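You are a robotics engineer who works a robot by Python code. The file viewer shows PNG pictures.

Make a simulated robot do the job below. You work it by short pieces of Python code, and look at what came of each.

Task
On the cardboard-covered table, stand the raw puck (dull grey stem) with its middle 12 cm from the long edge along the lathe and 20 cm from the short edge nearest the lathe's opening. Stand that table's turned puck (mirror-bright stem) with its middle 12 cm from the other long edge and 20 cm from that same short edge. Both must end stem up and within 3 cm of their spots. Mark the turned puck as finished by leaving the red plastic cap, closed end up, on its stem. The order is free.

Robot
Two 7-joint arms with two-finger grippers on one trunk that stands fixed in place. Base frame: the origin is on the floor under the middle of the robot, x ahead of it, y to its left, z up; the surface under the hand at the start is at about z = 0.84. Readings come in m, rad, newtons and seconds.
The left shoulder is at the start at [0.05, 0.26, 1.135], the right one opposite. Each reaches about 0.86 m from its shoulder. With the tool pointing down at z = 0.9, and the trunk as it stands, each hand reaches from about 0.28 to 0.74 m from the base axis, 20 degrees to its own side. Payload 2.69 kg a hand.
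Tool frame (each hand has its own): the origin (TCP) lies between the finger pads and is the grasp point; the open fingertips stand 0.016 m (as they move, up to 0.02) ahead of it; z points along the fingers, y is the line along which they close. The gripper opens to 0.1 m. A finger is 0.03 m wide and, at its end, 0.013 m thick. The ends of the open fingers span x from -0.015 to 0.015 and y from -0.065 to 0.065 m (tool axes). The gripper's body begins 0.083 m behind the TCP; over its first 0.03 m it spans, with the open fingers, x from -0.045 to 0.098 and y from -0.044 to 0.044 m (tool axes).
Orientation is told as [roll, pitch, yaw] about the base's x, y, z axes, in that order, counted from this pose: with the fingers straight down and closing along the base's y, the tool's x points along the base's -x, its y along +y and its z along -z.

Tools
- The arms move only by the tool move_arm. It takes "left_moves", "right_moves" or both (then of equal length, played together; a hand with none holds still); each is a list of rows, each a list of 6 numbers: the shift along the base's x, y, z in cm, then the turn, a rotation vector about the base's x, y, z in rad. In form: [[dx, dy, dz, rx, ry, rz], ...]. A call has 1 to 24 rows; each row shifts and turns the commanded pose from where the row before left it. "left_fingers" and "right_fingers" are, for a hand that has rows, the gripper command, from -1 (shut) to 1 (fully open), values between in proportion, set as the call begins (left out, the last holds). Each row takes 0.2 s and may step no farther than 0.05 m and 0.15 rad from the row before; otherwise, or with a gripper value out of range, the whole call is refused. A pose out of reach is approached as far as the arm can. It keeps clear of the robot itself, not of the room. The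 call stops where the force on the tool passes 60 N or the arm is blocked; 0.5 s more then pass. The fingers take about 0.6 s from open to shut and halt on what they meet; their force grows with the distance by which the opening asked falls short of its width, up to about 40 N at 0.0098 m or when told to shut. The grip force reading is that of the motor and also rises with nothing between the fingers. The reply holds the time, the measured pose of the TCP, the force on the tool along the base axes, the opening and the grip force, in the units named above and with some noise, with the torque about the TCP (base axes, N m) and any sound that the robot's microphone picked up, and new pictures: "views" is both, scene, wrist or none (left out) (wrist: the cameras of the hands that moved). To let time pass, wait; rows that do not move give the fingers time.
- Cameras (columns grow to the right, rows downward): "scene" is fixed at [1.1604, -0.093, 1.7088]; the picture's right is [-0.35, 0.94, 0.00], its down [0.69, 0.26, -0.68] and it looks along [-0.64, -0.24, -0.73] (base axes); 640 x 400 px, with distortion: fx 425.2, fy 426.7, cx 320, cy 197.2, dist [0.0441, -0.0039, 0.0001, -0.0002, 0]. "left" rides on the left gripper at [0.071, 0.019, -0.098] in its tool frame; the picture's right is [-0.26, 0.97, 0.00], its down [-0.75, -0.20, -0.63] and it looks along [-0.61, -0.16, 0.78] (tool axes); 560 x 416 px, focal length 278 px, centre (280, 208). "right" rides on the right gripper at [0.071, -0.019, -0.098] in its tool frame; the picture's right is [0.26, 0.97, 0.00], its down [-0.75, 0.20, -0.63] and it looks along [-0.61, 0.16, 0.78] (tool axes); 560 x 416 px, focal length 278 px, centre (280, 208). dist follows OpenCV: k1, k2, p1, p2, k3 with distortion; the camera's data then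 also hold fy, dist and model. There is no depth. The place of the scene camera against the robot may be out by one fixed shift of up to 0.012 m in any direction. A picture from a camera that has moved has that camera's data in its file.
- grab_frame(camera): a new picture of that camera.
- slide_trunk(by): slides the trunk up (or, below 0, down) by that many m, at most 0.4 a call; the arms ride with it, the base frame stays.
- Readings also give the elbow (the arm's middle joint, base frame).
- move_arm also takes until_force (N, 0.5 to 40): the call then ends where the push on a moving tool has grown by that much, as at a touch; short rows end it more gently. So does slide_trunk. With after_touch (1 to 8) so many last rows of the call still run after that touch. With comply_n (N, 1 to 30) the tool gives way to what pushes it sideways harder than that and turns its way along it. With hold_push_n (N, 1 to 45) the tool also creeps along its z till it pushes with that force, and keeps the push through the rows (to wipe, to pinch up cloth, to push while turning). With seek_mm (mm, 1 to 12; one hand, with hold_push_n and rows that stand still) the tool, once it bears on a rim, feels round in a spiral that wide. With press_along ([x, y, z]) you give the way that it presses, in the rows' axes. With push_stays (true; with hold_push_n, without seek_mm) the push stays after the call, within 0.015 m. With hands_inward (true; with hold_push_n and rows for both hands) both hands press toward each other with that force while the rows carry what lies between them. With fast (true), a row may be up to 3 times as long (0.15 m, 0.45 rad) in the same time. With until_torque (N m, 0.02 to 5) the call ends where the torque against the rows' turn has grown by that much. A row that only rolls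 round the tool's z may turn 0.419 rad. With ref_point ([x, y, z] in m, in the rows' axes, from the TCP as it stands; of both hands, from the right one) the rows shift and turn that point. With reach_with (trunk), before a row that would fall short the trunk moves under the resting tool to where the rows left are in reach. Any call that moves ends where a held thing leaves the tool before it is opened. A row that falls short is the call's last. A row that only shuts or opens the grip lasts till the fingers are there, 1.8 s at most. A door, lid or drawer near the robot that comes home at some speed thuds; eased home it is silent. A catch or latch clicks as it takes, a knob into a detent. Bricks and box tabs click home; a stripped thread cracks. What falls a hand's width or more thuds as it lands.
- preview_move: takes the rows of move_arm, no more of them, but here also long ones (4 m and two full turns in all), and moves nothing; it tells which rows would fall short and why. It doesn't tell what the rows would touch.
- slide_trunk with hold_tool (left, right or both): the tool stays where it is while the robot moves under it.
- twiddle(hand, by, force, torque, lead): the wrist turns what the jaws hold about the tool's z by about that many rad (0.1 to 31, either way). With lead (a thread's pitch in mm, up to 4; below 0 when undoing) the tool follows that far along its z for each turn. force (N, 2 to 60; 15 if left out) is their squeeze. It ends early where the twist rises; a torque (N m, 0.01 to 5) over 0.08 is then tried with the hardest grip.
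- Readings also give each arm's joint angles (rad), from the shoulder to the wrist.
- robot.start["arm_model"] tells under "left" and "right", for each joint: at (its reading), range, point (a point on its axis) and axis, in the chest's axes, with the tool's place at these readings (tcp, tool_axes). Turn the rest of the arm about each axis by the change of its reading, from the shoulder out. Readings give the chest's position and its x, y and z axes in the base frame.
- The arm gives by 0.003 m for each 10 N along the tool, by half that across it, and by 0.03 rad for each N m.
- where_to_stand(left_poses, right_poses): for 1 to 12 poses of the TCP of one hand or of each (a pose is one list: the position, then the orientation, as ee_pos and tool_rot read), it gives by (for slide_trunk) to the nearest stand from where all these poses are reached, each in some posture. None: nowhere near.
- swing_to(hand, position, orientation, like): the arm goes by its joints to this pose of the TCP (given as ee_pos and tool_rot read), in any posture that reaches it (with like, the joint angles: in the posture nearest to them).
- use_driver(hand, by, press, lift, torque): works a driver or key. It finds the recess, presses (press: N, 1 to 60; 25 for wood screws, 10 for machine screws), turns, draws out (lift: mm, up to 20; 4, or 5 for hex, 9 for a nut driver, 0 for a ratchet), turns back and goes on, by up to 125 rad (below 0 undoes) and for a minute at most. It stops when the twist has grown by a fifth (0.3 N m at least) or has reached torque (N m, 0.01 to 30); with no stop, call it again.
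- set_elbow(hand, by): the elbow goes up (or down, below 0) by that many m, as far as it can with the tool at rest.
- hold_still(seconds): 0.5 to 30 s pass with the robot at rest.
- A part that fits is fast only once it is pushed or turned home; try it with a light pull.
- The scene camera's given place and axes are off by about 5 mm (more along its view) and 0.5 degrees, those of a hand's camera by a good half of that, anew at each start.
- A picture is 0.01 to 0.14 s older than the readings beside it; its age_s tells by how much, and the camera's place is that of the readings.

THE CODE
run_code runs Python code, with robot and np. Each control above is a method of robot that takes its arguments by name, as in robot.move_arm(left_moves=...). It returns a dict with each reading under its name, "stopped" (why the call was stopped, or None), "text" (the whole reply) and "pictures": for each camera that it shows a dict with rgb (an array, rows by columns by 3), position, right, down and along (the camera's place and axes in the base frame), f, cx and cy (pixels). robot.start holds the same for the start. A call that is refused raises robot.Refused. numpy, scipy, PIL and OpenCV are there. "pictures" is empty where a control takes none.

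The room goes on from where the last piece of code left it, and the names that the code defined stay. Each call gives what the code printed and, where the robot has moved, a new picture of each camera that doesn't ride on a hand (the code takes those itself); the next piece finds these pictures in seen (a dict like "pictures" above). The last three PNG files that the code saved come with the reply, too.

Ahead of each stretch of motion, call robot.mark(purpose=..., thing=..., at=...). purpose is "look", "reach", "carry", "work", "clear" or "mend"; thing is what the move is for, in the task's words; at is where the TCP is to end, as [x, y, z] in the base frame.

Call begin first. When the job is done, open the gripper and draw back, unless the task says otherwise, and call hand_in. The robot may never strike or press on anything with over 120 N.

Request:
begin()

```text
The code runs in /workdir/runs/start0.
time_s: 0.0
left_ee_pos: [0.3734, -0.0503, 1.2181]
left_tool_rot: [0.0, 0.0, 0.002]
left_ft_force: [-0.5, 0.3, -0.2]
left_torque: [0.0, 0.01, 0.01]
left_gripper_width: 0.1001
left_gripper_force: 0.0
left_joint angles: [2.093, 0.014, -1.299, 1.351, -1.089, 1.92, -1.644]
left_elbow: [0.3345, 0.2444, 1.3013]
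right_ee_pos: [0.2442, -0.3719, 1.1865]
right_tool_rot: [-0.001, -0.001, 0.001]
right_ft_force: [-0.7, 0.2, -0.8]
right_torque: [0.0, 0.01, 0.0]
right_gripper_width: 0.1005
right_gripper_force: 0.0
right_joint angles: [0.354, 1.948, 0.415, 2.164, -0.784, 1.939, -2.381]
right_elbow: [0.0229, -0.5658, 1.2631]
trunk travel left (down, up): [-0.193, 0.13]
chest position: [0.0001, 0.0003, 1.1347]
chest axes: [[1.0, 0.0002, 0.0], [-0.0002, 1.0, 0.0], [0.0, 0.0, 1.0]]
at 0 s; pictures: scene
```

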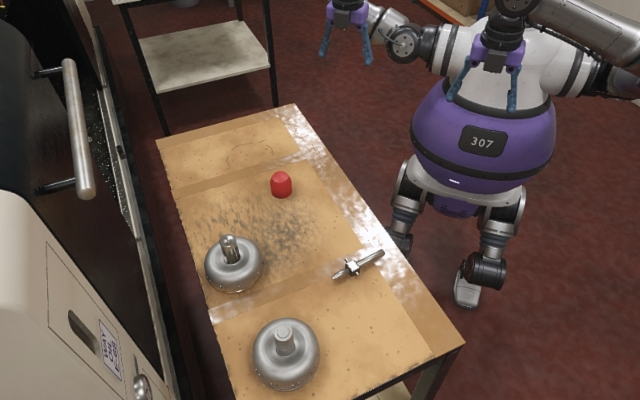

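```python
from PIL import Image
import cv2
print(robot.start.keys())
pics={}
for c in ['scene','left','right']:
    r=robot.grab_frame(camera=c)
    p=r['pictures'][c]; pics[c]=p
    print(c,{k:v for k,v in p.items() if k!='rgb'})
    Image.fromarray(p['rgb']).resize((p['rgb'].shape[1]*2,p['rgb'].shape[0]*2),Image.LANCZOS).save(c+'.png')
print(robot.start['arm_model'])
```

```text
dict_keys(['stopped', 'text', 'time_s', 'left_ee_pos', 'left_tool_rot', 'left_ft_force', 'left_torque', 'left_gripper_width', 'left_gripper_force', 'left_joint angles', 'left_elbow', 'right_ee_pos', 'right_tool_rot', 'right_ft_force', 'right_torque', 'right_gripper_width', 'right_gripper_force', 'right_joint angles', 'right_elbow', 'trunk travel left (down, up)', 'chest position', 'chest axes', 'pictures', 'arm_model'])
scene {'position': array([ 1.1604, -0.093 ,  1.7088]), 'right': array([-0.3486,  0.9373,  0.    ]), 'down': array([ 0.6858,  0.2551, -0.6816]), 'along': array([-0.6388, -0.2376, -0.7317]), 'f': 425.2, 'cx': 320.0, 'cy': 197.2, 'fy': 426.7, 'dist': array([ 0.0441, -0.0039,  0.0001, -0.0002,  0.    ]), 'model': 'radial', 'age_s': 0.066}
left {'position': array([ 0.3006, -0.0313,  1.3161]), 'right': array([0.2561, 0.9667, 0.    ]), 'down': array([ 0.7519, -0.1992,  0.6285]), 'along': array([ 0.6074, -0.1609, -0.7778]), 'f': 277.7, 'cx': 280.0, 'cy': 208.0, 'age_s': 0.035}
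right {'position': array([ 0.1739, -0.3906,  1.2853]), 'right': array([-2.578e-01,  9.662e-01, -7.000e-04]), 'down': array([0.7513, 0.2008, 0.6287]), 'along': array([ 0.6076,  0.1615, -0.7776]), 'f': 277.7, 'cx': 280.0, 'cy': 208.0, 'age_s': 0.019}
{'left': {'at': [2.09265, 0.01379, -1.29922, 1.35106, -1.08996, 1.91951, -1.6441], 'range': [[-1.15192, 2.96706], [-0.40143, 2.56563], [-2.56563, 2.56563], [0.03491, 2.51327], [-2.86234, 2.86234], [-2.00713, 2.00713], [-3.00197, 3.00197]], 'point': [[0.05, 0.1914, 0.0], [0.05, 0.26, 0.0], [0.1358, 0.2614, 0.0493], [0.3336, 0.2453, 0.1693], [0.3582, 0.1538, 0.213], [0.3734, -0.0502, 0.2874], [0.3733, -0.0502, 0.2324]], 'axis': [[0.0, -1.0, 0.0], [-0.4985, 0.0, 0.8669], [-0.8668, -0.0137, -0.4984], [0.4834, -0.2681, -0.8333], [-0.0697, 0.9371, -0.342], [0.9973, 0.074, -0.0004], [0.0004, 0.0003, 1.0]], 'slides': [False, False, False, False, False, False, False], 'tcp': [0.3733, -0.0502, 0.0824], 'tool_axes': [[-1.0, -0.0008, 0.0004], [-0.0008, 1.0, -0.0003], [-0.0004, -0.0003, -1.0]]}, 'right': {'at': [0.35378, 1.94814, 0.41452, 2.16473, -0.78418, 1.93958, -2.38098], 'range': [[-1.15192, 2.96706], [-0.40143, 2.56563], [-2.56563, 2.56563], [0.03491, 2.51327], [-2.86234, 2.86234], [-2.00713, 2.00713], [-3.00197, 3.00197]], 'point': [[0.05, -0.1914, 0.0], [0.05, -0.26, 0.0], [0.0374, -0.352, 0.0342], [0.0224, -0.5638, 0.1274], [0.0977, -0.5117, 0.1776], [0.2447, -0.3717, 0.256], [0.2447, -0.3717, 0.201]], 'axis': [[0.0, -1.0, 0.0], [-0.9381, 0.0, -0.3465], [-0.1277, -0.9296, 0.3457], [-0.6726, 0.3373, 0.6586], [0.6755, 0.6432, 0.3605], [-0.6895, 0.7243, -0.0002], [0.0002, -0.0001, -1.0]], 'slides': [False, False, False, False, False, False, False], 'tcp': [0.2447, -0.3718, 0.051], 'tool_axes': [[-1.0, -0.0002, -0.0002], [-0.0002, 1.0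, -0.0001], [0.0002, -0.0001, -1.0]]}}
at 0 s; pictures: scene.png, left.png, right.png
```

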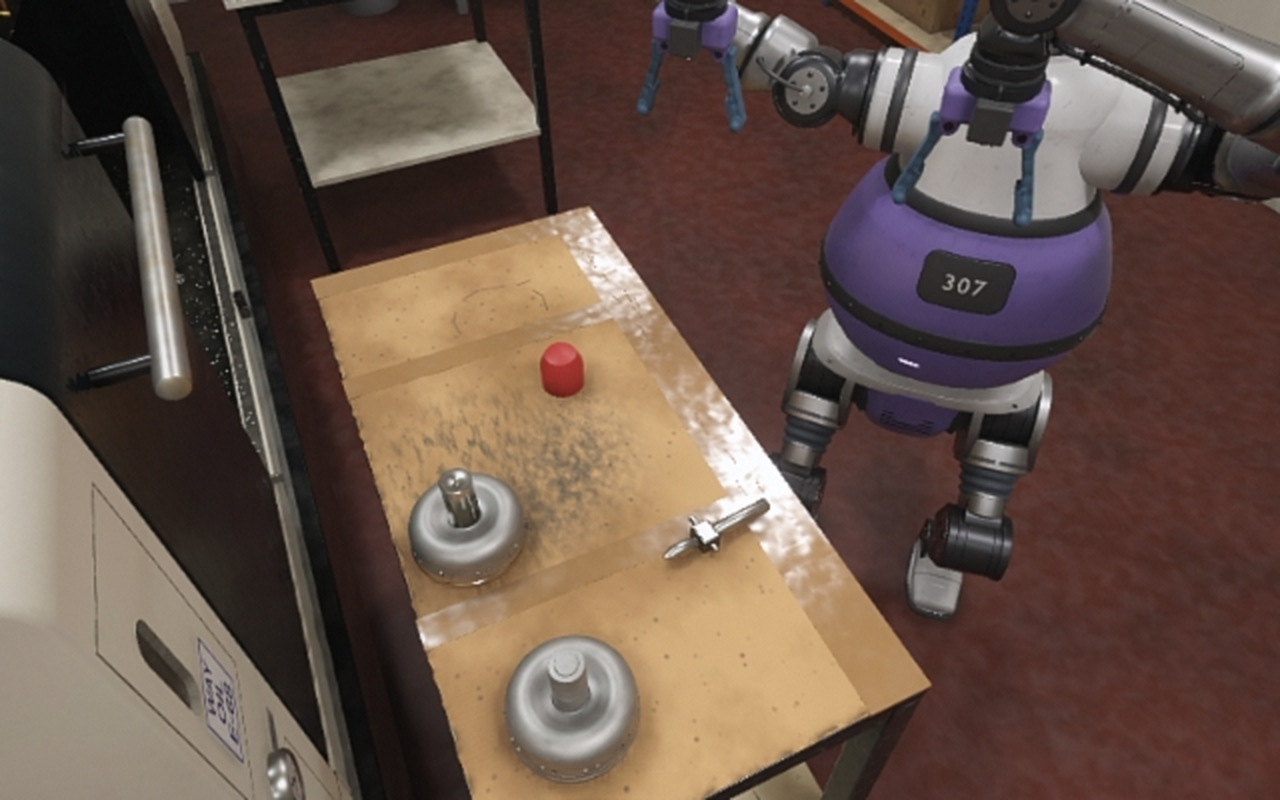

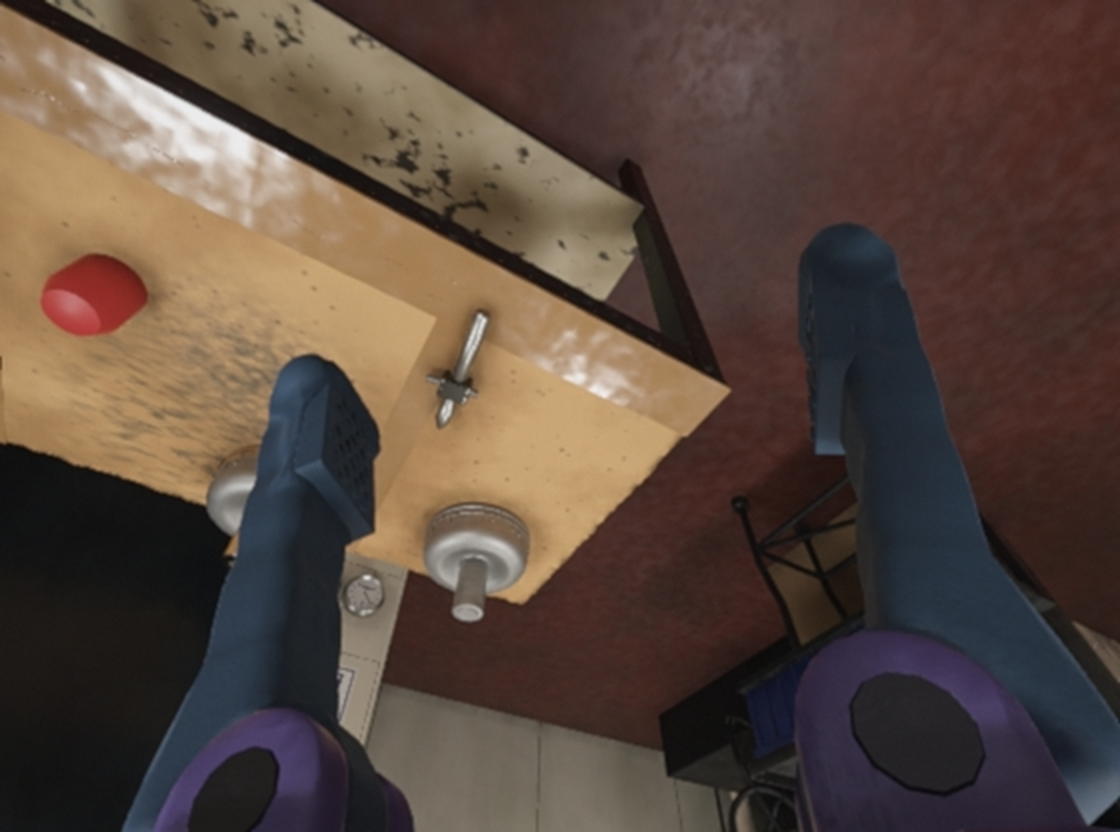

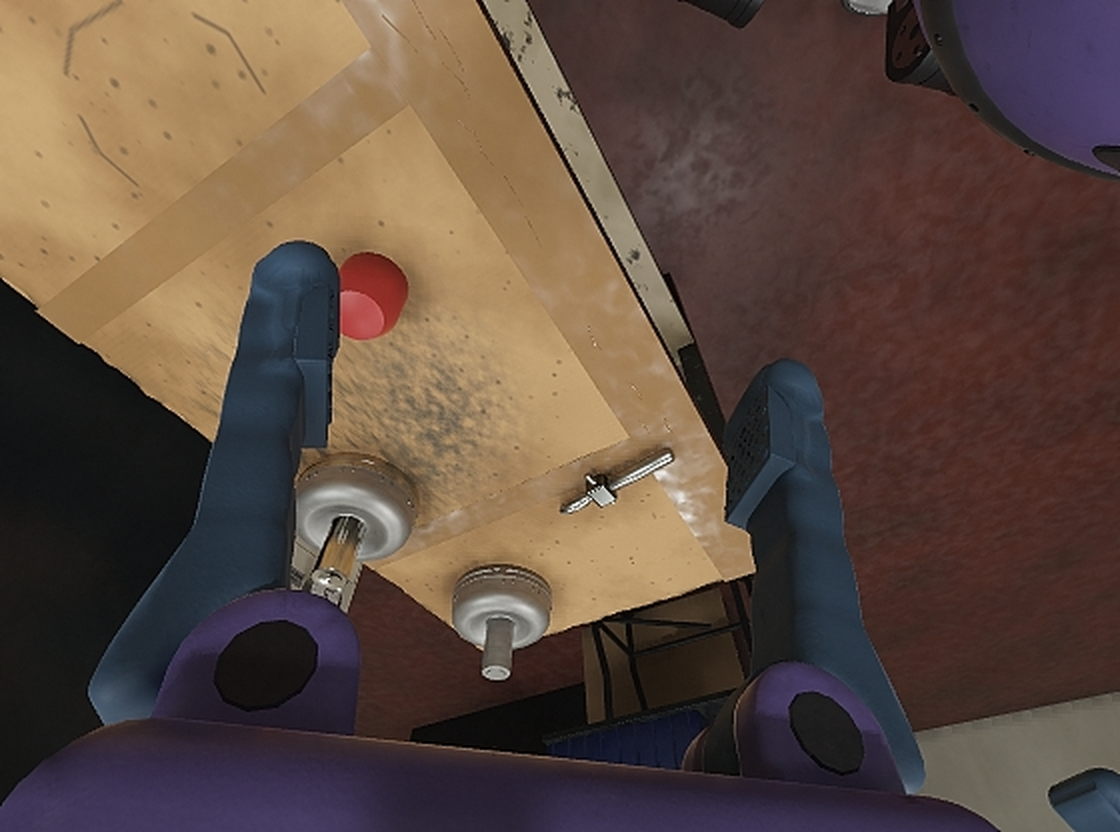

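```python
def ray(p,u,v):
    if 'dist' in p:
        K=np.array([[p['f'],0,p['cx']],[0,p['fy'],p['cy']],[0,0,1]])
        x,y=cv2.undistortPoints(np.array([[[u,v]]],float),K,np.array(p['dist'],float))[0,0]
    else:
        x,y=(u-p['cx'])/p['f'],(v-p['cy'])/p['f']
    d=x*np.array(p['right'])+y*np.array(p['down'])+np.array(p['along'])
    return np.array(p['position']),d/np.linalg.norm(d)
def onz(p,u,v,z):
    o,d=ray(p,u,v); return o+d*(z-o[2])/d[2]
def proj(p,P):
    P=np.atleast_2d(P)-p['position']
    c=np.stack([P@p['right'],P@p['down'],P@p['along']],1)
    if 'dist' in p:
        K=np.array([[p['f'],0,p['cx']],[0,p['fy'],p['cy']],[0,0,1]])
        return cv2.projectPoints(c,np.zeros(3),np.zeros(3),K,np.array(p['dist'],float))[0][:,0]
    return c[:,:2]/c[:,2:]*p['f']+[p['cx'],p['cy']]
def tri(obs):
    A=np.zeros((3,3));b=np.zeros(3);R=[]
    for p,u,v in obs:
        o,d=ray(p,u,v);M=np.eye(3)-np.outer(d,d);A+=M;b+=M@o;R.append((M,o))
    P=np.linalg.solve(A,b)
    return P.round(4),[round(float(np.linalg.norm(M@(P-o))),4) for M,o in R]
def crop(p,x0,y0,x1,y1,s,name):
    Image.fromarray(p['rgb'][y0:y1,x0:x1]).resize(((x1-x0)*s,(y1-y0)*s),Image.BICUBIC).save(name)
S,L,R=pics['scene'],pics['left'],pics['right']
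h=lambda u,v:(u/2-.25,v/2-.25)
for n,uv in dict(c1=(311,281),c2=(589,207),c3=(931,685),e1=(472,798),e2=(710,797),e3=(417,620)).items():
    print(n,onz(S,*h(*uv),0.84).round(3))
print('c3',tri([(S,*h(931,685)),(L,*h(730,390)),(R,*h(755,572))]))
print('c4',onz(L,*h(524,603),.84))
print('raw top',tri([(S,*h(567,664)),(L,*h(467,611)),(R,*h(496,673))]))
print('turned top',tri([(S,*h(456,481)),(R,*h(327,585))]))
print('cap top',tri([(S,*h(562,354)),(L,*h(72,310)),(R,*h(358,314))]))
print('tape',tri([(S,*h(725,495)),(L,*h(435,317)),(R,*h(627,437))]))
crop(S,180,150,400,400,5,'a.png')
crop(R,130,200,300,350,6,'b.png')
```

```text
c1 [ 0.354 -0.949  0.84 ]
c2 [ 0.013 -0.616  0.84 ]
c3 [0.685 0.057 0.84 ]
e1 [ 0.953 -0.343  0.84 ]
e2 [ 0.873 -0.128  0.84 ]
e3 [ 0.809 -0.49   0.84 ]
c3 (array([0.6962, 0.0436, 0.8406]), [0.0153, 0.0149, 0.0278])
c4 [ 1.00880486 -0.27602285  0.84      ]
raw top (array([ 0.8451, -0.2892,  0.9506]), [0.0051, 0.0013, 0.005])
turned top (array([ 0.696 , -0.4877,  0.9584]), [0.0052, 0.0052])
cap top (array([ 0.4151, -0.487 ,  0.896 ]), [0.0028, 0.0031, 0.0041])
tape (array([ 0.5265, -0.2183,  0.8389]), [0.0028, 0.0039, 0.0061])
at 0 s; pictures: a.png, b.png
```

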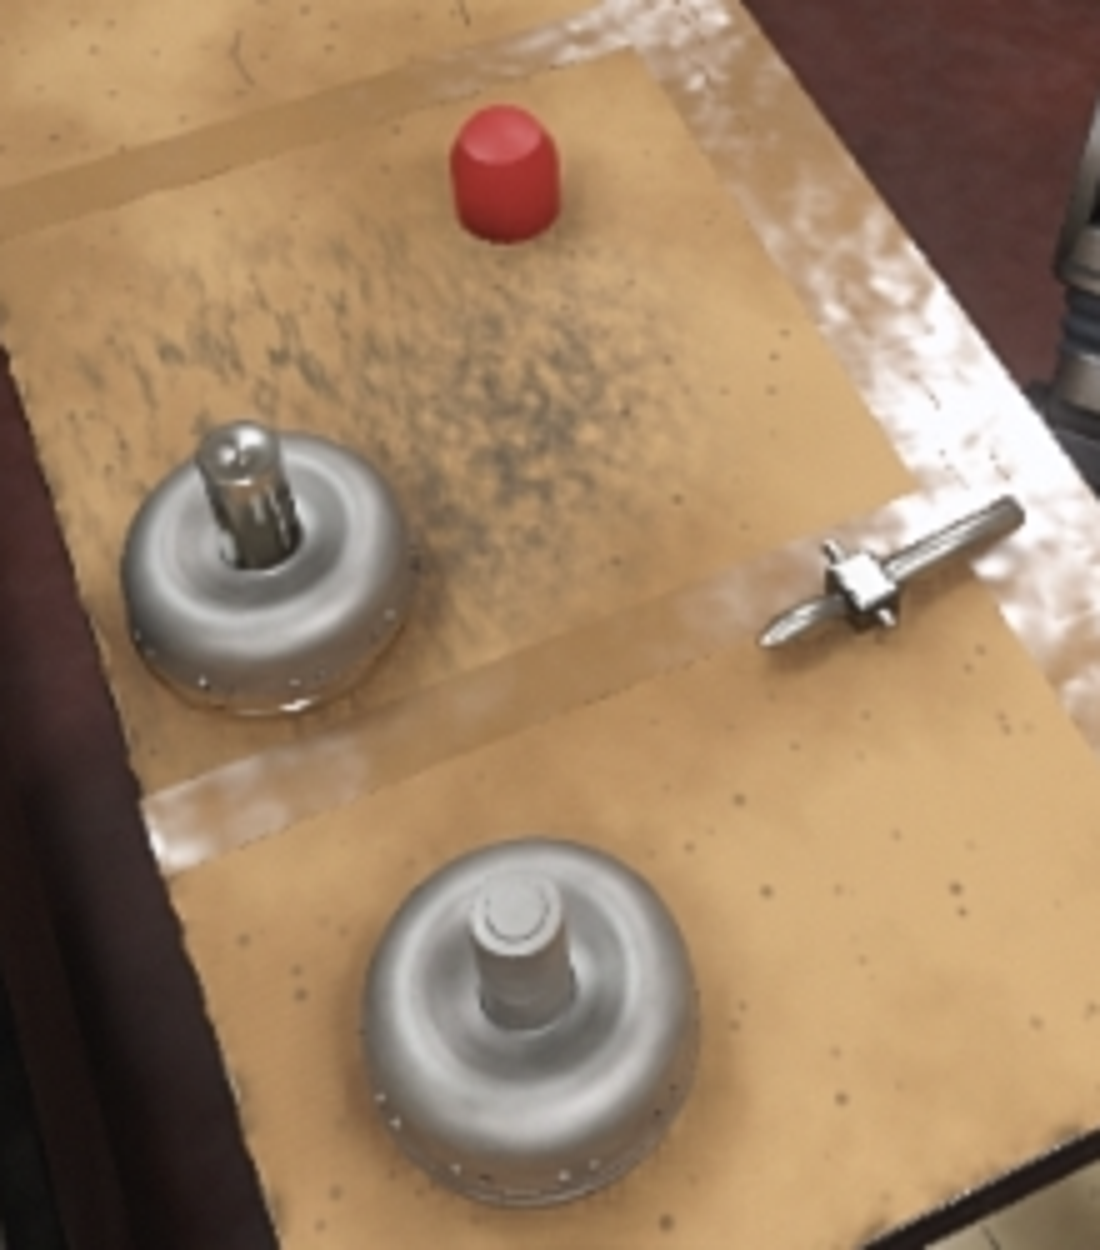

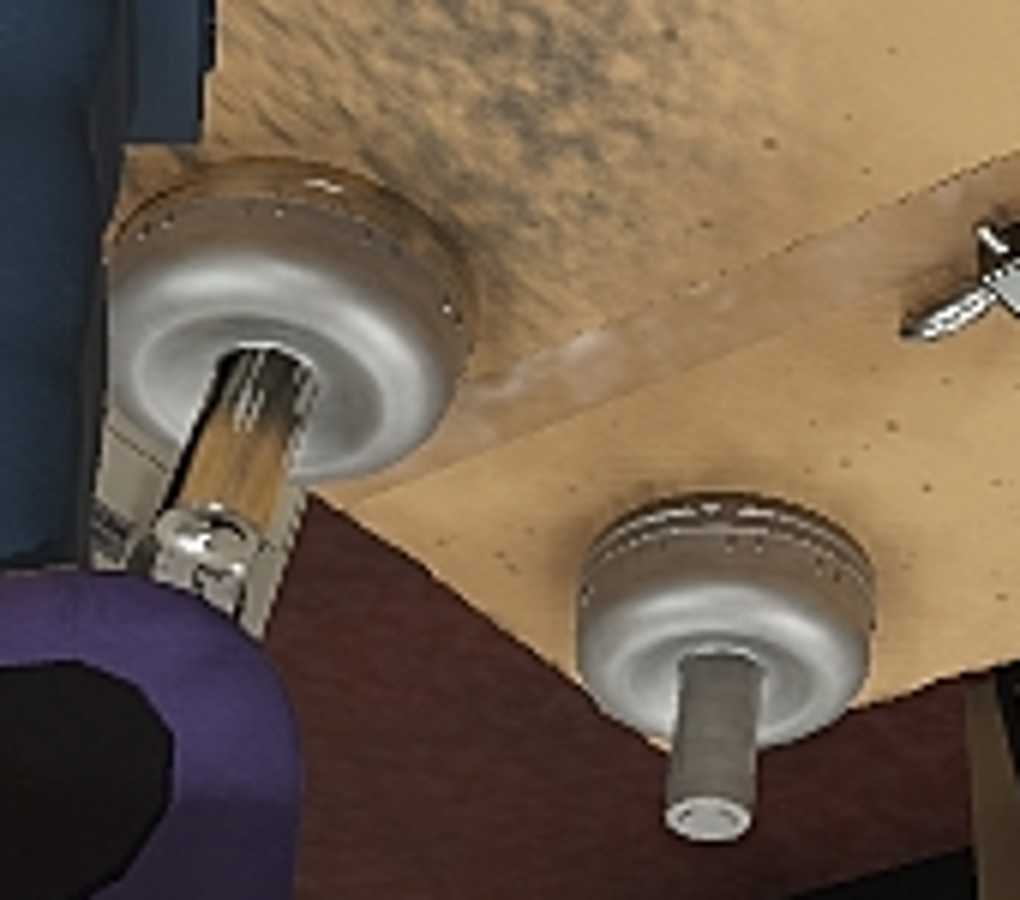

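```python
def avg(cam,n=8):
    fr=[robot.grab_frame(camera=cam)['pictures'][cam] for i in range(n)]
    p=dict(fr[-1]); p['rgb']=np.mean([f['rgb'] for f in fr],0).round().astype(np.uint8)
    for k in ['position','right','down','along']: p[k]=np.mean([f[k] for f in fr],0)
    return p
S=avg('scene');L=avg('left');R=avg('right')
g=dict(S);g['rgb']=(255*(S['rgb']/255.)**0.5).astype(np.uint8)
crop(g,0,0,260,400,3,'a.png')
g=dict(L);g['rgb']=(255*(L['rgb']/255.)**0.5).astype(np.uint8)
crop(g,0,150,330,416,3,'b.png')
c2=np.array([0.013,-0.616,0.84]);U=np.array([.707,.707,0]);W=np.array([.707,-.707,0])
def tab(P):P=np.array(P)-c2;return np.array([P@U,P@W,P[2]+.84]).round(3)
for n,uv in dict(hfar=(135,125),hnear=(172,385),p1=(70,150),p2=(75,382),sill1=(195,55),sill2=(277,475),base=(350,790)).items():
    print(n,[tab(onz(S,*h(*uv),z)) for z in (0,0.7,0.9,1.1,1.2,1.3)])
```

```text
hfar [array([-2.332,  0.942,  0.   ]), array([-0.893,  0.737,  0.7  ]), array([-0.482,  0.678,  0.9  ]), array([-0.07,  0.62,  1.1 ]), array([0.135, 0.59 , 1.2  ]), array([0.341, 0.561, 1.3  ])]
hnear [array([-0.834,  0.931, -0.   ]), array([-0.009,  0.73 ,  0.7  ]), array([0.227, 0.673, 0.9  ]), array([0.463, 0.616, 1.1  ]), array([0.581, 0.587, 1.2  ]), array([0.699, 0.559, 1.3  ])]
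p1 [array([-2.234,  1.162,  0.   ]), array([-0.835,  0.867,  0.7  ]), array([-0.436,  0.782,  0.9  ]), array([-0.036,  0.698,  1.1  ]), array([0.164, 0.656, 1.2  ]), array([0.364, 0.614, 1.3  ])]
p2 [array([-0.953,  1.165, -0.   ]), array([-0.079,  0.868,  0.7  ]), array([0.171, 0.784, 0.9  ]), array([0.421, 0.699, 1.1  ]), array([0.545, 0.657, 1.2  ]), array([0.67 , 0.614, 1.3  ])]
sill1 [array([-2.84,  0.68,  0.  ]), array([-1.193,  0.583,  0.7  ]), array([-0.722,  0.555,  0.9  ]), array([-0.252,  0.527,  1.1  ]), array([-0.016,  0.513,  1.2  ]), array([0.219, 0.499, 1.3  ])]
sill2 [array([-0.397,  0.721, -0.   ]), array([0.25 , 0.606, 0.7  ]), array([0.434, 0.574, 0.9  ]), array([0.619, 0.541, 1.1  ]), array([0.711, 0.525, 1.2  ]), array([0.804, 0.508, 1.3  ])]
base [array([0.434, 0.706, 0.   ]), array([0.74 , 0.598, 0.7  ]), array([0.827, 0.567, 0.9  ]), array([0.915, 0.536, 1.1  ]), array([0.958, 0.52 , 1.2  ]), array([1.002, 0.505, 1.3  ])]
at 0 s; pictures: a.png, b.png
```

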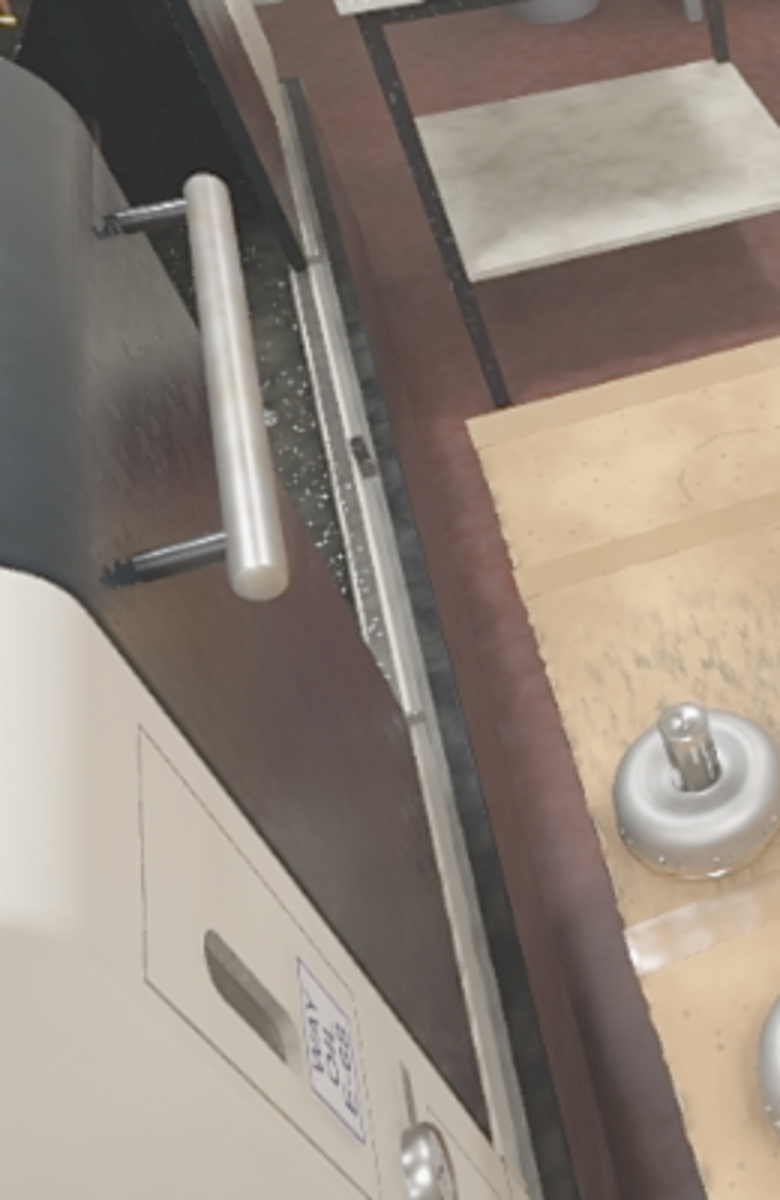

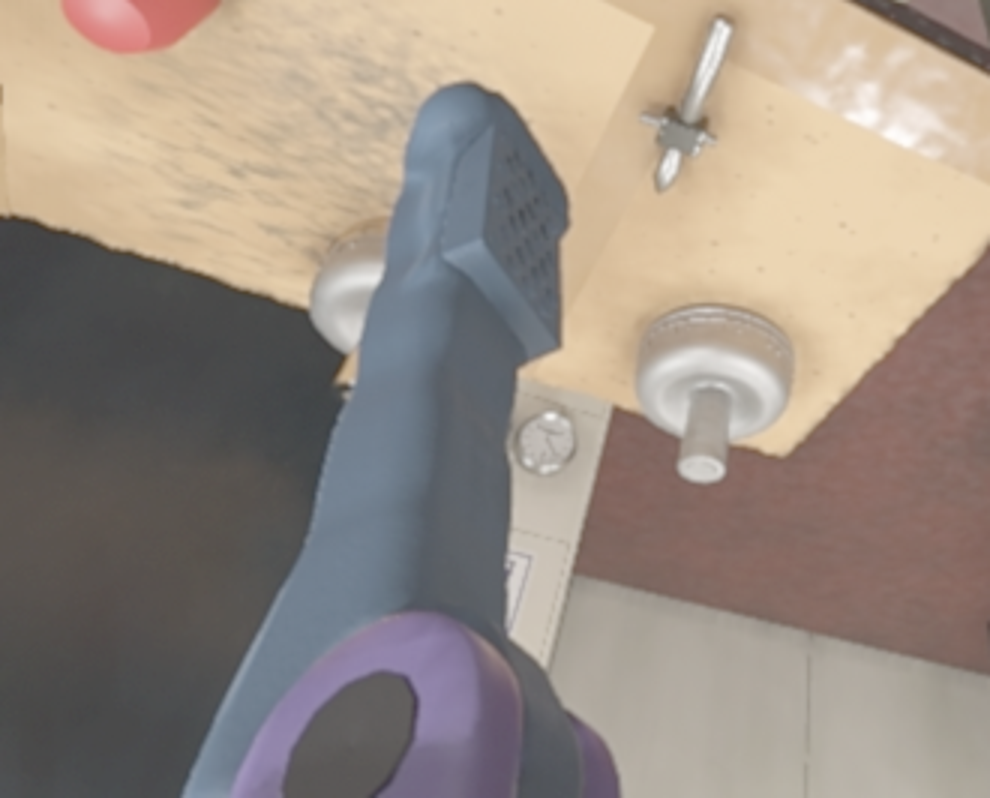

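```python
def ortho(p,z=0.84,u0=-.05,u1=1.0,w0=-.05,w1=.55,res=.001):
    uu,ww=np.meshgrid(np.arange(u0,u1,res),np.arange(w0,w1,res))
    P=c2+uu[...,None]*U+ww[...,None]*W;P[...,2]=z
    q=proj(p,P.reshape(-1,3)).reshape(*uu.shape,2).astype(np.float32)
    return cv2.remap(p['rgb'],q[...,0],q[...,1],cv2.INTER_CUBIC)
U=np.array([1,1,0])/2**.5;W=np.array([1,-1,0])/2**.5
for n,p in dict(S=S,L=L,R=R).items(): Image.fromarray(ortho(p)).save('o'+n+'.png')
```

```text
at 0 s; pictures: oS.png, oL.png, oR.png
```

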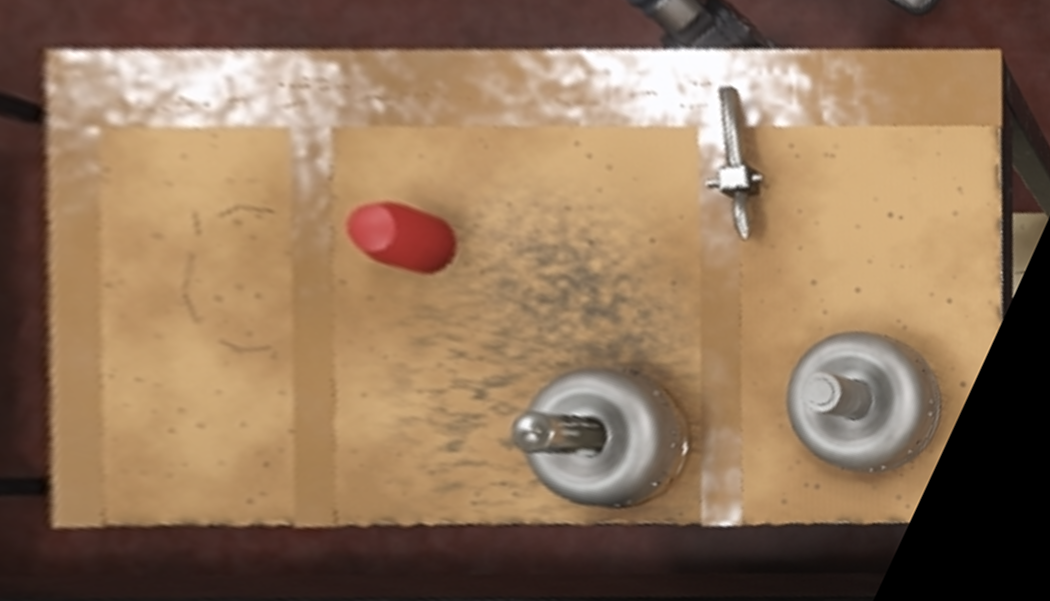

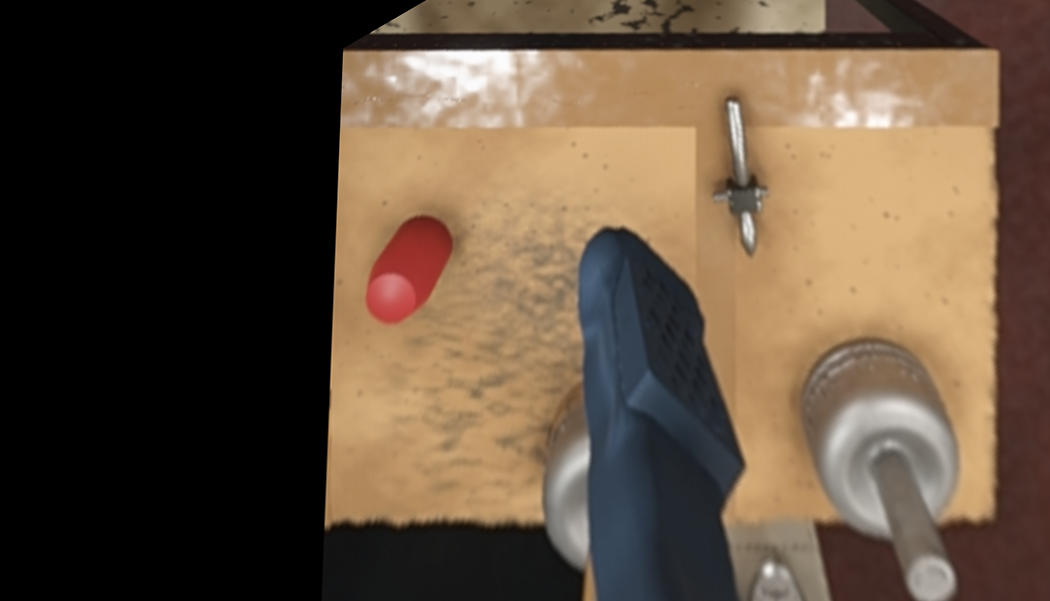

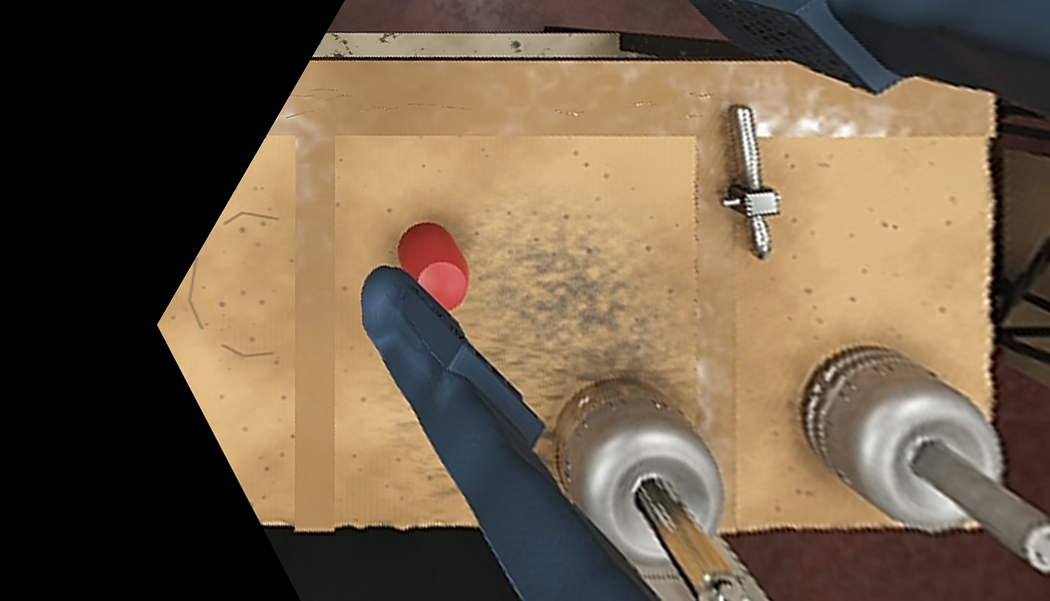

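```python
from scipy.spatial.transform import Rotation as Rot
from scipy.optimize import least_squares
from scipy import ndimage as ndi
def o2w(x,y,z=.84):
    P=c2+(x*.001-.05)*U+(y*.001-.05)*W;P[2]=z;return P
def blob(o,x,y,r=4):
    g=o.astype(float).mean(2);d=ndi.gaussian_filter(g,1.5)-ndi.gaussian_filter(g,5)
    s=d[y-r:y+r+1,x-r:x+r+1];j,i=np.unravel_index(s.argmin(),s.shape);X,Y=x-r+i,y-r+j
    fx=(d[Y,X-1]-d[Y,X+1])/(2*(d[Y,X-1]+d[Y,X+1]-2*d[Y,X]));fy=(d[Y-1,X]-d[Y+1,X])/(2*(d[Y-1,X]+d[Y+1,X]-2*d[Y,X]))
    return X+fx,Y+fy,s.min()
views=dict(S=S,L=L,R=R);camof=dict(S='S',L='L',R='R')
O={k:ortho(p) for k,p in views.items()}
ties=[dict(S=(577,143),L=(574,144),R=(575,153)),dict(S=(589,155),L=(585,156),R=(586,164)),dict(S=(608,166),L=(605,167),R=(606,176)),
dict(S=(891,215),L=(886,215),R=(884,221)),dict(S=(943,290),L=(937,290),R=(935,295)),dict(S=(829,291),L=(824,291),R=(823,298)),dict(S=(812,281),L=(807,281),R=(806,288)),
dict(S=(798,156),L=(793,156),R=(792,165)),dict(L=(384,203),R=(389,210)),dict(L=(339,282),R=(345,287)),dict(S=(652,241),R=(648,248)),dict(S=(237,224),R=(242,230)),dict(S=(262,466),R=(266,469)),dict(S=(254,424),R=(258,427)),dict(S=(786,475),R=(780,480)),dict(S=(813,487),R=(806,492))]
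obs=[]
for i,t in enumerate(ties):
    for k,(x,y) in t.items():
        X,Y,m=blob(O[k],x,y,3);uv=proj(views[k],o2w(X,Y))[0];obs.append((i,k,uv))
def corr(p,c):
    q=dict(p);A=np.stack([p['right'],p['down'],p['along']],1)
    B=A@Rot.from_rotvec(c[3:]).as_matrix();q['position']=p['position']+A@c[:3];q['right'],q['down'],q['along']=B.T;return q
def BA():
    n=max(o[0] for o in obs)+1
    P0=np.zeros((n,2))
    for i,k,uv in obs:P0[i]=onz(views[k],*uv,.84)[:2]
    vk=list(views)
    def unpack(x):
        C=dict(S=x[:6],L=x[6:12],R=x[12:18]);E=x[19+2*n:].reshape(-1,6)
        return C,{k:corr(views[k],C[camof[k]]+E[j]) for j,k in enumerate(vk)},E
    def f(x):
        C,V,E=unpack(x);z=x[18];P=np.c_[x[19:19+2*n].reshape(-1,2),np.full(n,z)]
        r=[]
        for k in vk:
            oo=[o for o in obs if o[1]==k]
            r.append(((proj(V[k],P[[o[0] for o in oo]])-np.array([o[2] for o in oo]))/.35).ravel())
        r+= [C['S']/[.007,.007,.01,.007,.007,.007],C['L']/[.003,.003,.004,.005,.005,.005],C['R']/[.003,.003,.004,.005,.005,.005],[(z-.84)/.005],(E/[.0005,.0005,.0005,.001,.001,.001]).ravel()]
        return np.concatenate(r)
    s=least_squares(f,np.r_[np.zeros(18),.84,P0.ravel(),np.zeros(6*len(vk))],loss='soft_l1',x_scale=.001)
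    C,V,E=unpack(s.x)
    print('z',s.x[18].round(4),'rms px',(.35*np.sqrt(np.mean(s.fun[:2*len(obs)]**2))).round(2),{k:v.round(4) for k,v in C.items()})
    return C,V,s.x[18],s.x[19:19+2*n].reshape(-1,2)
C,V,zt,TP=BA()
print('raw top',tri([(V['S'],*h(567,664)),(V['L'],*h(467,611)),(V['R'],*h(496,673))]))
print('turned top',tri([(V['S'],*h(456,481)),(V['R'],*h(327,583))]))
print('cap top',tri([(V['S'],*h(562,354)),(V['L'],*h(72,310)),(V['R'],*h(358,314))]))
for n,xy in dict(c2=(46,49),c1=(52,527),c3=(1002,50),e=(900,523)).items():
    print(n,onz(V['S'],*proj(S,o2w(*xy))[0],zt).round(4))
def Rt(tilt,head): return Rot.from_euler('xyz',[0,-np.radians(tilt),np.radians(head)])
for tilt in (50,55,60,65):
    print(tilt,robot.where_to_stand(right_poses=[[.845,-.289,.93,0,-np.radians(tilt),0],[.41,-.723,.93,0,-np.radians(tilt),-.8]])['text'])
    print(robot.preview_move(right_moves=[[60.1,8.3,-25.6,*Rt(tilt,0).as_rotvec()]])['text'])
```

```text
z 0.8378 rms px 1.41 {'S': array([-0.0045, -0.0045,  0.0019, -0.0056, -0.0001,  0.002 ]), 'L': array([ 0.0002,  0.0009,  0.0065, -0.0019, -0.0015, -0.0018]), 'R': array([ 0.0018, -0.0001, -0.005 ,  0.0034,  0.0045, -0.0035])}
raw top (array([ 0.8458, -0.2887,  0.9505]), [0.0005, 0.0013, 0.0012])
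turned top (array([ 0.6973, -0.4886,  0.9564]), [0.0015, 0.0015])
cap top (array([ 0.4179, -0.4886,  0.8929]), [0.0003, 0.0005, 0.0005])
c2 [ 0.0153 -0.6199  0.8378]
c1 [ 0.3542 -0.9547  0.8378]
c3 [0.6882 0.0529 0.8378]
e [ 0.95   -0.3551  0.8378]
50 by: None
right hand would fall short: row 1 (row 1: joint 1, 2 at its end (1 is at the shoulder); short by 0.13 m and 0.175 rad; another posture of the arm reaches the last pose; with reach_with the robot looks for a place from which the rows are in reach)
55 by: None
right hand would fall short: row 1 (row 1: joint 1, 2 at its end (1 is at the shoulder); short by 0.124 m and 0.175 rad; another posture of the arm reaches the last pose; with reach_with the robot looks for a place from which the rows are in reach)
60 by: -0.1
right hand would fall short: row 1 (row 1: joint 1, 2 at its end (1 is at the shoulder); short by 0.118 m and 0.192 rad; another posture of the arm reaches the last pose; with reach_with the robot looks for a place from which the rows are in reach)
65 by: -0.1
right hand would fall short: row 1 (row 1: joint 1, 2 at its end (1 is at the shoulder); short by 0.115 m and 0.192 rad; another posture of the arm reaches the last pose; with reach_with the robot looks for a place from which the rows are in reach)
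at 0 s; pictures: scene
```

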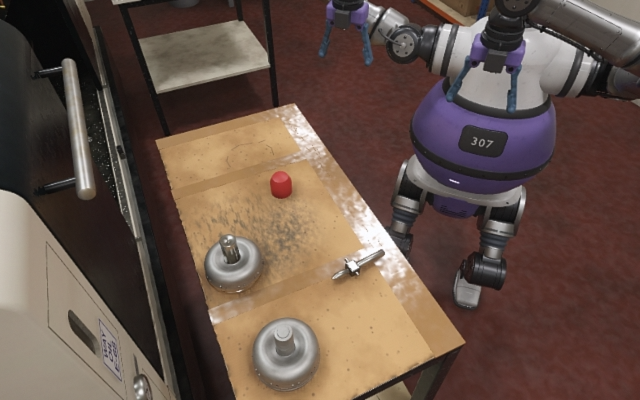

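```python
for i,k,uv in obs:
    e=proj(V[k],np.r_[TP[i],zt])[0]-uv
    if np.linalg.norm(e)>.6: print(i,k,e.round(2))
M=robot.start['arm_model']['right'];q0=np.array(M['at']);lim=np.array(M['range'])
def fk(q,cz=1.135):
    Rm=np.eye(3);t=np.zeros(3);pts=[]
    for i in range(7):
        p=np.array(M['point'][i]);a=np.array(M['axis'][i]);a=a/np.linalg.norm(a)
        pts.append(Rm@p+t)
        Ri=Rot.from_rotvec(a*(q[i]-q0[i])).as_matrix()
        t=t+Rm@(p-Ri@p);Rm=Rm@Ri
    o=np.array([0,0,cz])
    return Rm@np.array(M['tcp'])+t+o,Rm@np.array(M['tool_axes']).T,np.array(pts)+o
R0=np.diag([-1.,1,-1])
def ik(P,Rr,qs,cz=1.135,wq=.003):
    T=Rr.as_matrix()@R0
    def f(q):
        p,m,_=fk(q,cz);return np.r_[p-P,.2*Rot.from_matrix(m@T.T).as_rotvec(),wq*(q-qs)]
    s=least_squares(f,np.clip(qs,lim[:,0]+.031,lim[:,1]-.031),bounds=(lim[:,0]+.03,lim[:,1]-.03))
    return s.x,np.linalg.norm(s.fun[:6])
rng=np.random.default_rng(0)
for tilt in (55,65):
  for k in range(10):
    qs=rng.uniform(lim[:,0],lim[:,1]) if k else q0
    q,e=ik(np.array([.846,-.289,.93]),Rt(tilt,0),qs)
    print(tilt,q.round(2),round(e,4),fk(q)[2][3].round(2))
for tilt in (50,55,60,65,70,75):
    print(tilt,robot.where_to_stand(right_poses=[[.846,-.289,.93,0,-np.radians(tilt),0]])['text'])
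for tilt in (10,20,25,30,35,40,45):
    print(tilt,robot.where_to_stand(right_poses=[[.697,-.489,.935,0,-np.radians(tilt),-.34]])['text'],robot.where_to_stand(right_poses=[[.241,-.563,.935,0,-np.radians(tilt),-.34]])['text'])
```

```text
13 S [ 5.56 -0.48]
14 R [10.5  -3.73]
55 [-1.12  2.54  0.62  1.34 -2.24  0.23 -1.68] 0.119 [ 0.31 -0.44  1.24]
55 [ 1.66  0.22 -2.5   0.58  1.98 -0.28  0.52] 0.0002 [ 0.37 -0.32  1.15]
55 [ 1.67 -0.12  2.54  0.58 -1.81 -0.31 -0.77] 0.0005 [ 0.38 -0.23  1.15]
55 [ 1.57 -0.2   2.09  0.58 -1.38 -0.44 -0.78] 0.0006 [ 0.38 -0.21  1.13]
55 [-1.12  2.54  0.62  1.34  0.87 -0.23  1.49] 0.119 [ 0.31 -0.44  1.24]
55 [ 1.21  0.1  -0.12  0.45 -2.83  0.71  2.97] 0.0166 [ 0.36 -0.29  1.04]
55 [ 1.19  0.2  -0.53  0.58 -2.71  0.73 -2.97] 0.0004 [ 0.36 -0.31  1.03]
55 [ 1.32  0.31 -1.17  0.58 -2.29  0.62 -2.75] 0.0002 [ 0.36 -0.34  1.06]
55 [ 1.44  0.33 -1.6   0.58 -2.    0.52 -2.62] 0.0005 [ 0.37 -0.35  1.09]
55 [ 1.61  0.27 -2.25  0.57 -1.45  0.35 -2.57] 0.0002 [ 0.37 -0.33  1.13]
65 [-1.12  2.54  0.52  1.28 -0.93 -0.07 -2.97] 0.1259 [ 0.31 -0.44  1.24]
65 [ 1.12 -0.19  0.73  0.72 -0.23 -0.59 -0.55] 0.0005 [ 0.35 -0.21  1.01]
65 [ 1.15  0.32 -0.86  0.73  0.44 -0.53  0.49] 0.0003 [ 0.35 -0.35  1.02]
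65 [ 1.31  0.4  -1.39  0.73  0.62 -0.44  0.83] 0.0004 [ 0.35 -0.37  1.06]
65 [ 1.04  0.11 -0.09  0.68 -2.83  0.58  2.97] 0.0148 [ 0.34 -0.29  0.99]
65 [2.94 2.54 2.54 2.39 2.4  1.04 2.97] 0.5062 [ 0.01 -0.44  0.86]
65 [ 1.67 -0.16  2.54  0.73  2.4   0.27  1.32] 0.0006 [ 0.38 -0.22  1.15]
65 [ 1.41 -0.    2.54  0.06  0.44  0.26 -2.97] 0.032 [ 0.37 -0.27  1.07]
65 [ 1.46 -0.3   1.81  0.72  2.51  0.43  1.92] 0.0001 [ 0.37 -0.18  1.1 ]
65 [ 1.02  0.01  0.12  0.73  0.03 -0.62 -0.15] 0.0003 [ 0.34 -0.26  0.98]
50 by: None
55 by: None
60 by: None
65 by: -0.1
70 by: -0.1
75 by: -0.1
10 by: None by: 0.0
20 by: 0.0 by: 0.0
25 by: 0.0 by: 0.0
30 by: 0.0 by: 0.0
35 by: 0.0 by: 0.0
40 by: 0.0 by: 0.0
45 by: 0.0 by: 0.0
at 0 s; pictures: scene
```

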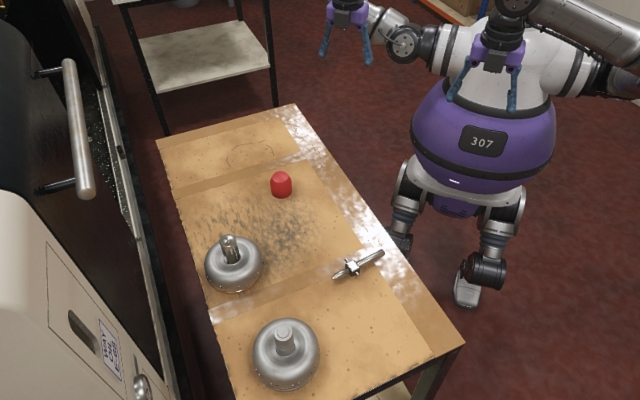

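```python
print([(i,k,uv.round(1)) for i,k,uv in obs if i in(13,14)])
obs=[(i if i<13 else i-2,k,uv) for i,k,uv in obs if i not in(13,14)]
C,V,zt,TP=BA()
print('raw top',tri([(V['S'],*h(567,664)),(V['L'],*h(467,611)),(V['R'],*h(496,673))]))
pre=np.array([.755,-.289,.995])
qp,e=ik(pre,Rt(60,0),np.array([1.5,.6,-1.5,1.2,-1.8,.7,-2.4]));print(qp.round(2),e)
for s in np.linspace(0,1,11):
    p,m,pts=fk(q0+(qp-q0)*s);print(p.round(2),tab(p),m[:,2].round(2),'elbow',pts[3].round(2),'wrist',pts[5].round(2))
```

```text
[(13, 'S', array([202.6, 171.2])), (13, 'R', array([ 37.9, 105.8])), (14, 'S', array([241. , 334.6])), (14, 'R', array([200.9, 291.9]))]
z 0.8384 rms px 0.18 {'S': array([-0.0045, -0.0033,  0.002 , -0.0049, -0.0003,  0.0009]), 'L': array([ 0.0002,  0.0015,  0.0062, -0.0024, -0.001 , -0.0015]), 'R': array([ 0.002 , -0.0006, -0.0047,  0.0011,  0.004 , -0.0035])}
raw top (array([ 0.8465, -0.2885,  0.9512]), [0.0006, 0.0015, 0.0013])
[ 1.47  0.72 -1.52  1.37 -2.47  0.78 -2.13] 9.37248086296326e-05
[ 0.24 -0.37  1.19] [ 0.337 -0.009  1.186] [ 0. -0. -1.] elbow [ 0.02 -0.56  1.26] wrist [ 0.24 -0.37  1.39]
[ 0.3  -0.4   1.17] [0.355 0.049 1.17 ] [ 0.15  0.13 -0.98] elbow [ 0.03 -0.58  1.22] wrist [ 0.27 -0.43  1.37]
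[ 0.35 -0.43  1.15] [0.374 0.107 1.147] [ 0.28  0.21 -0.94] elbow [ 0.04 -0.59  1.18] wrist [ 0.3  -0.47  1.34]
[ 0.41 -0.45  1.12] [0.399 0.162 1.117] [ 0.38  0.24 -0.89] elbow [ 0.07 -0.59  1.15] wrist [ 0.33 -0.5   1.3 ]
[ 0.47 -0.46  1.08] [0.432 0.21  1.082] [ 0.46  0.24 -0.85] elbow [ 0.09 -0.59  1.12] wrist [ 0.37 -0.51  1.26]
[ 0.52 -0.46  1.05] [0.474 0.248 1.046] [ 0.53  0.21 -0.82] elbow [ 0.13 -0.58  1.1 ] wrist [ 0.42 -0.5   1.22]
[ 0.58 -0.44  1.01] [0.524 0.276 1.015] [ 0.58  0.16 -0.8 ] elbow [ 0.17 -0.56  1.08] wrist [ 0.46 -0.47  1.18]
[ 0.63 -0.41  0.99] [0.579 0.293 0.992] [ 0.64  0.1  -0.76] elbow [ 0.21 -0.55  1.08] wrist [ 0.5  -0.43  1.15]
[ 0.68 -0.38  0.98] [0.638 0.302 0.981] [ 0.71  0.04 -0.7 ] elbow [ 0.24 -0.52  1.08] wrist [ 0.53 -0.39  1.12]
[ 0.72 -0.34  0.98] [0.698 0.302 0.982] [ 0.79  0.   -0.61] elbow [ 0.28 -0.49  1.09] wrist [ 0.56 -0.34  1.11]
[ 0.76 -0.29  1.  ] [0.756 0.293 0.995] [ 0.87  0.   -0.5 ] elbow [ 0.31 -0.46  1.11] wrist [ 0.58 -0.29  1.1 ]
at 0 s; pictures: none, as the robot has not moved
```

```python
pre=np.array([.75,-.289,1.035])
qp,e=ik(pre,Rt(60,0),qp);print(qp.round(2),e)
dm=9
for s in np.linspace(0,1,41):
    p,m,pts=fk(q0+(qp-q0)*s)
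    for sy in(-1,1):
        dm=min(dm,np.linalg.norm(p+m@[0,sy*.065,.016]-[.697,-.489,.956]))
print('clear',dm)
def show(r):
    print('stopped',r['stopped'],{k:np.round(r[k],4).tolist() for k in ['time_s','right_ee_pos','right_tool_rot','right_ft_force','right_torque','right_gripper_width','right_gripper_force','right_joint angles','right_elbow','chest position']})
def snap(name,n=4):
    p=avg('right',n);Image.fromarray(p['rgb']).resize((1120,832),Image.LANCZOS).save(name+'.png');return p
if dm>.06:
    robot.mark(purpose='reach',thing='raw puck',at=[.846,-.289,.93])
    r=robot.swing_to(hand='right',position=pre.tolist(),orientation=[0,-np.radians(60),0],like=qp.tolist());show(r)
    R1=snap('R1')
```

```text
[ 1.54  0.74 -1.51  1.4  -2.39  0.84 -2.18] 1.123581382105064e-05
clear 0.06863234134051295
stopped None {'time_s': 3.7, 'right_ee_pos': [0.7503, -0.2884, 1.0362], 'right_tool_rot': [-0.009, -1.047, 0.007], 'right_ft_force': [0.3, 0.4, -0.3], 'right_torque': [0.01, -0.05, -0.02], 'right_gripper_width': 0.1005, 'right_gripper_force': 0.0, 'right_joint angles': [1.525, 0.738, -1.492, 1.398, -2.398, 0.846, -2.19], 'right_elbow': [0.3081, -0.4676, 1.1233], 'chest position': [0.0002, 0.0002, 1.1349]}
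at 4 s; pictures: scene, R1.png
```

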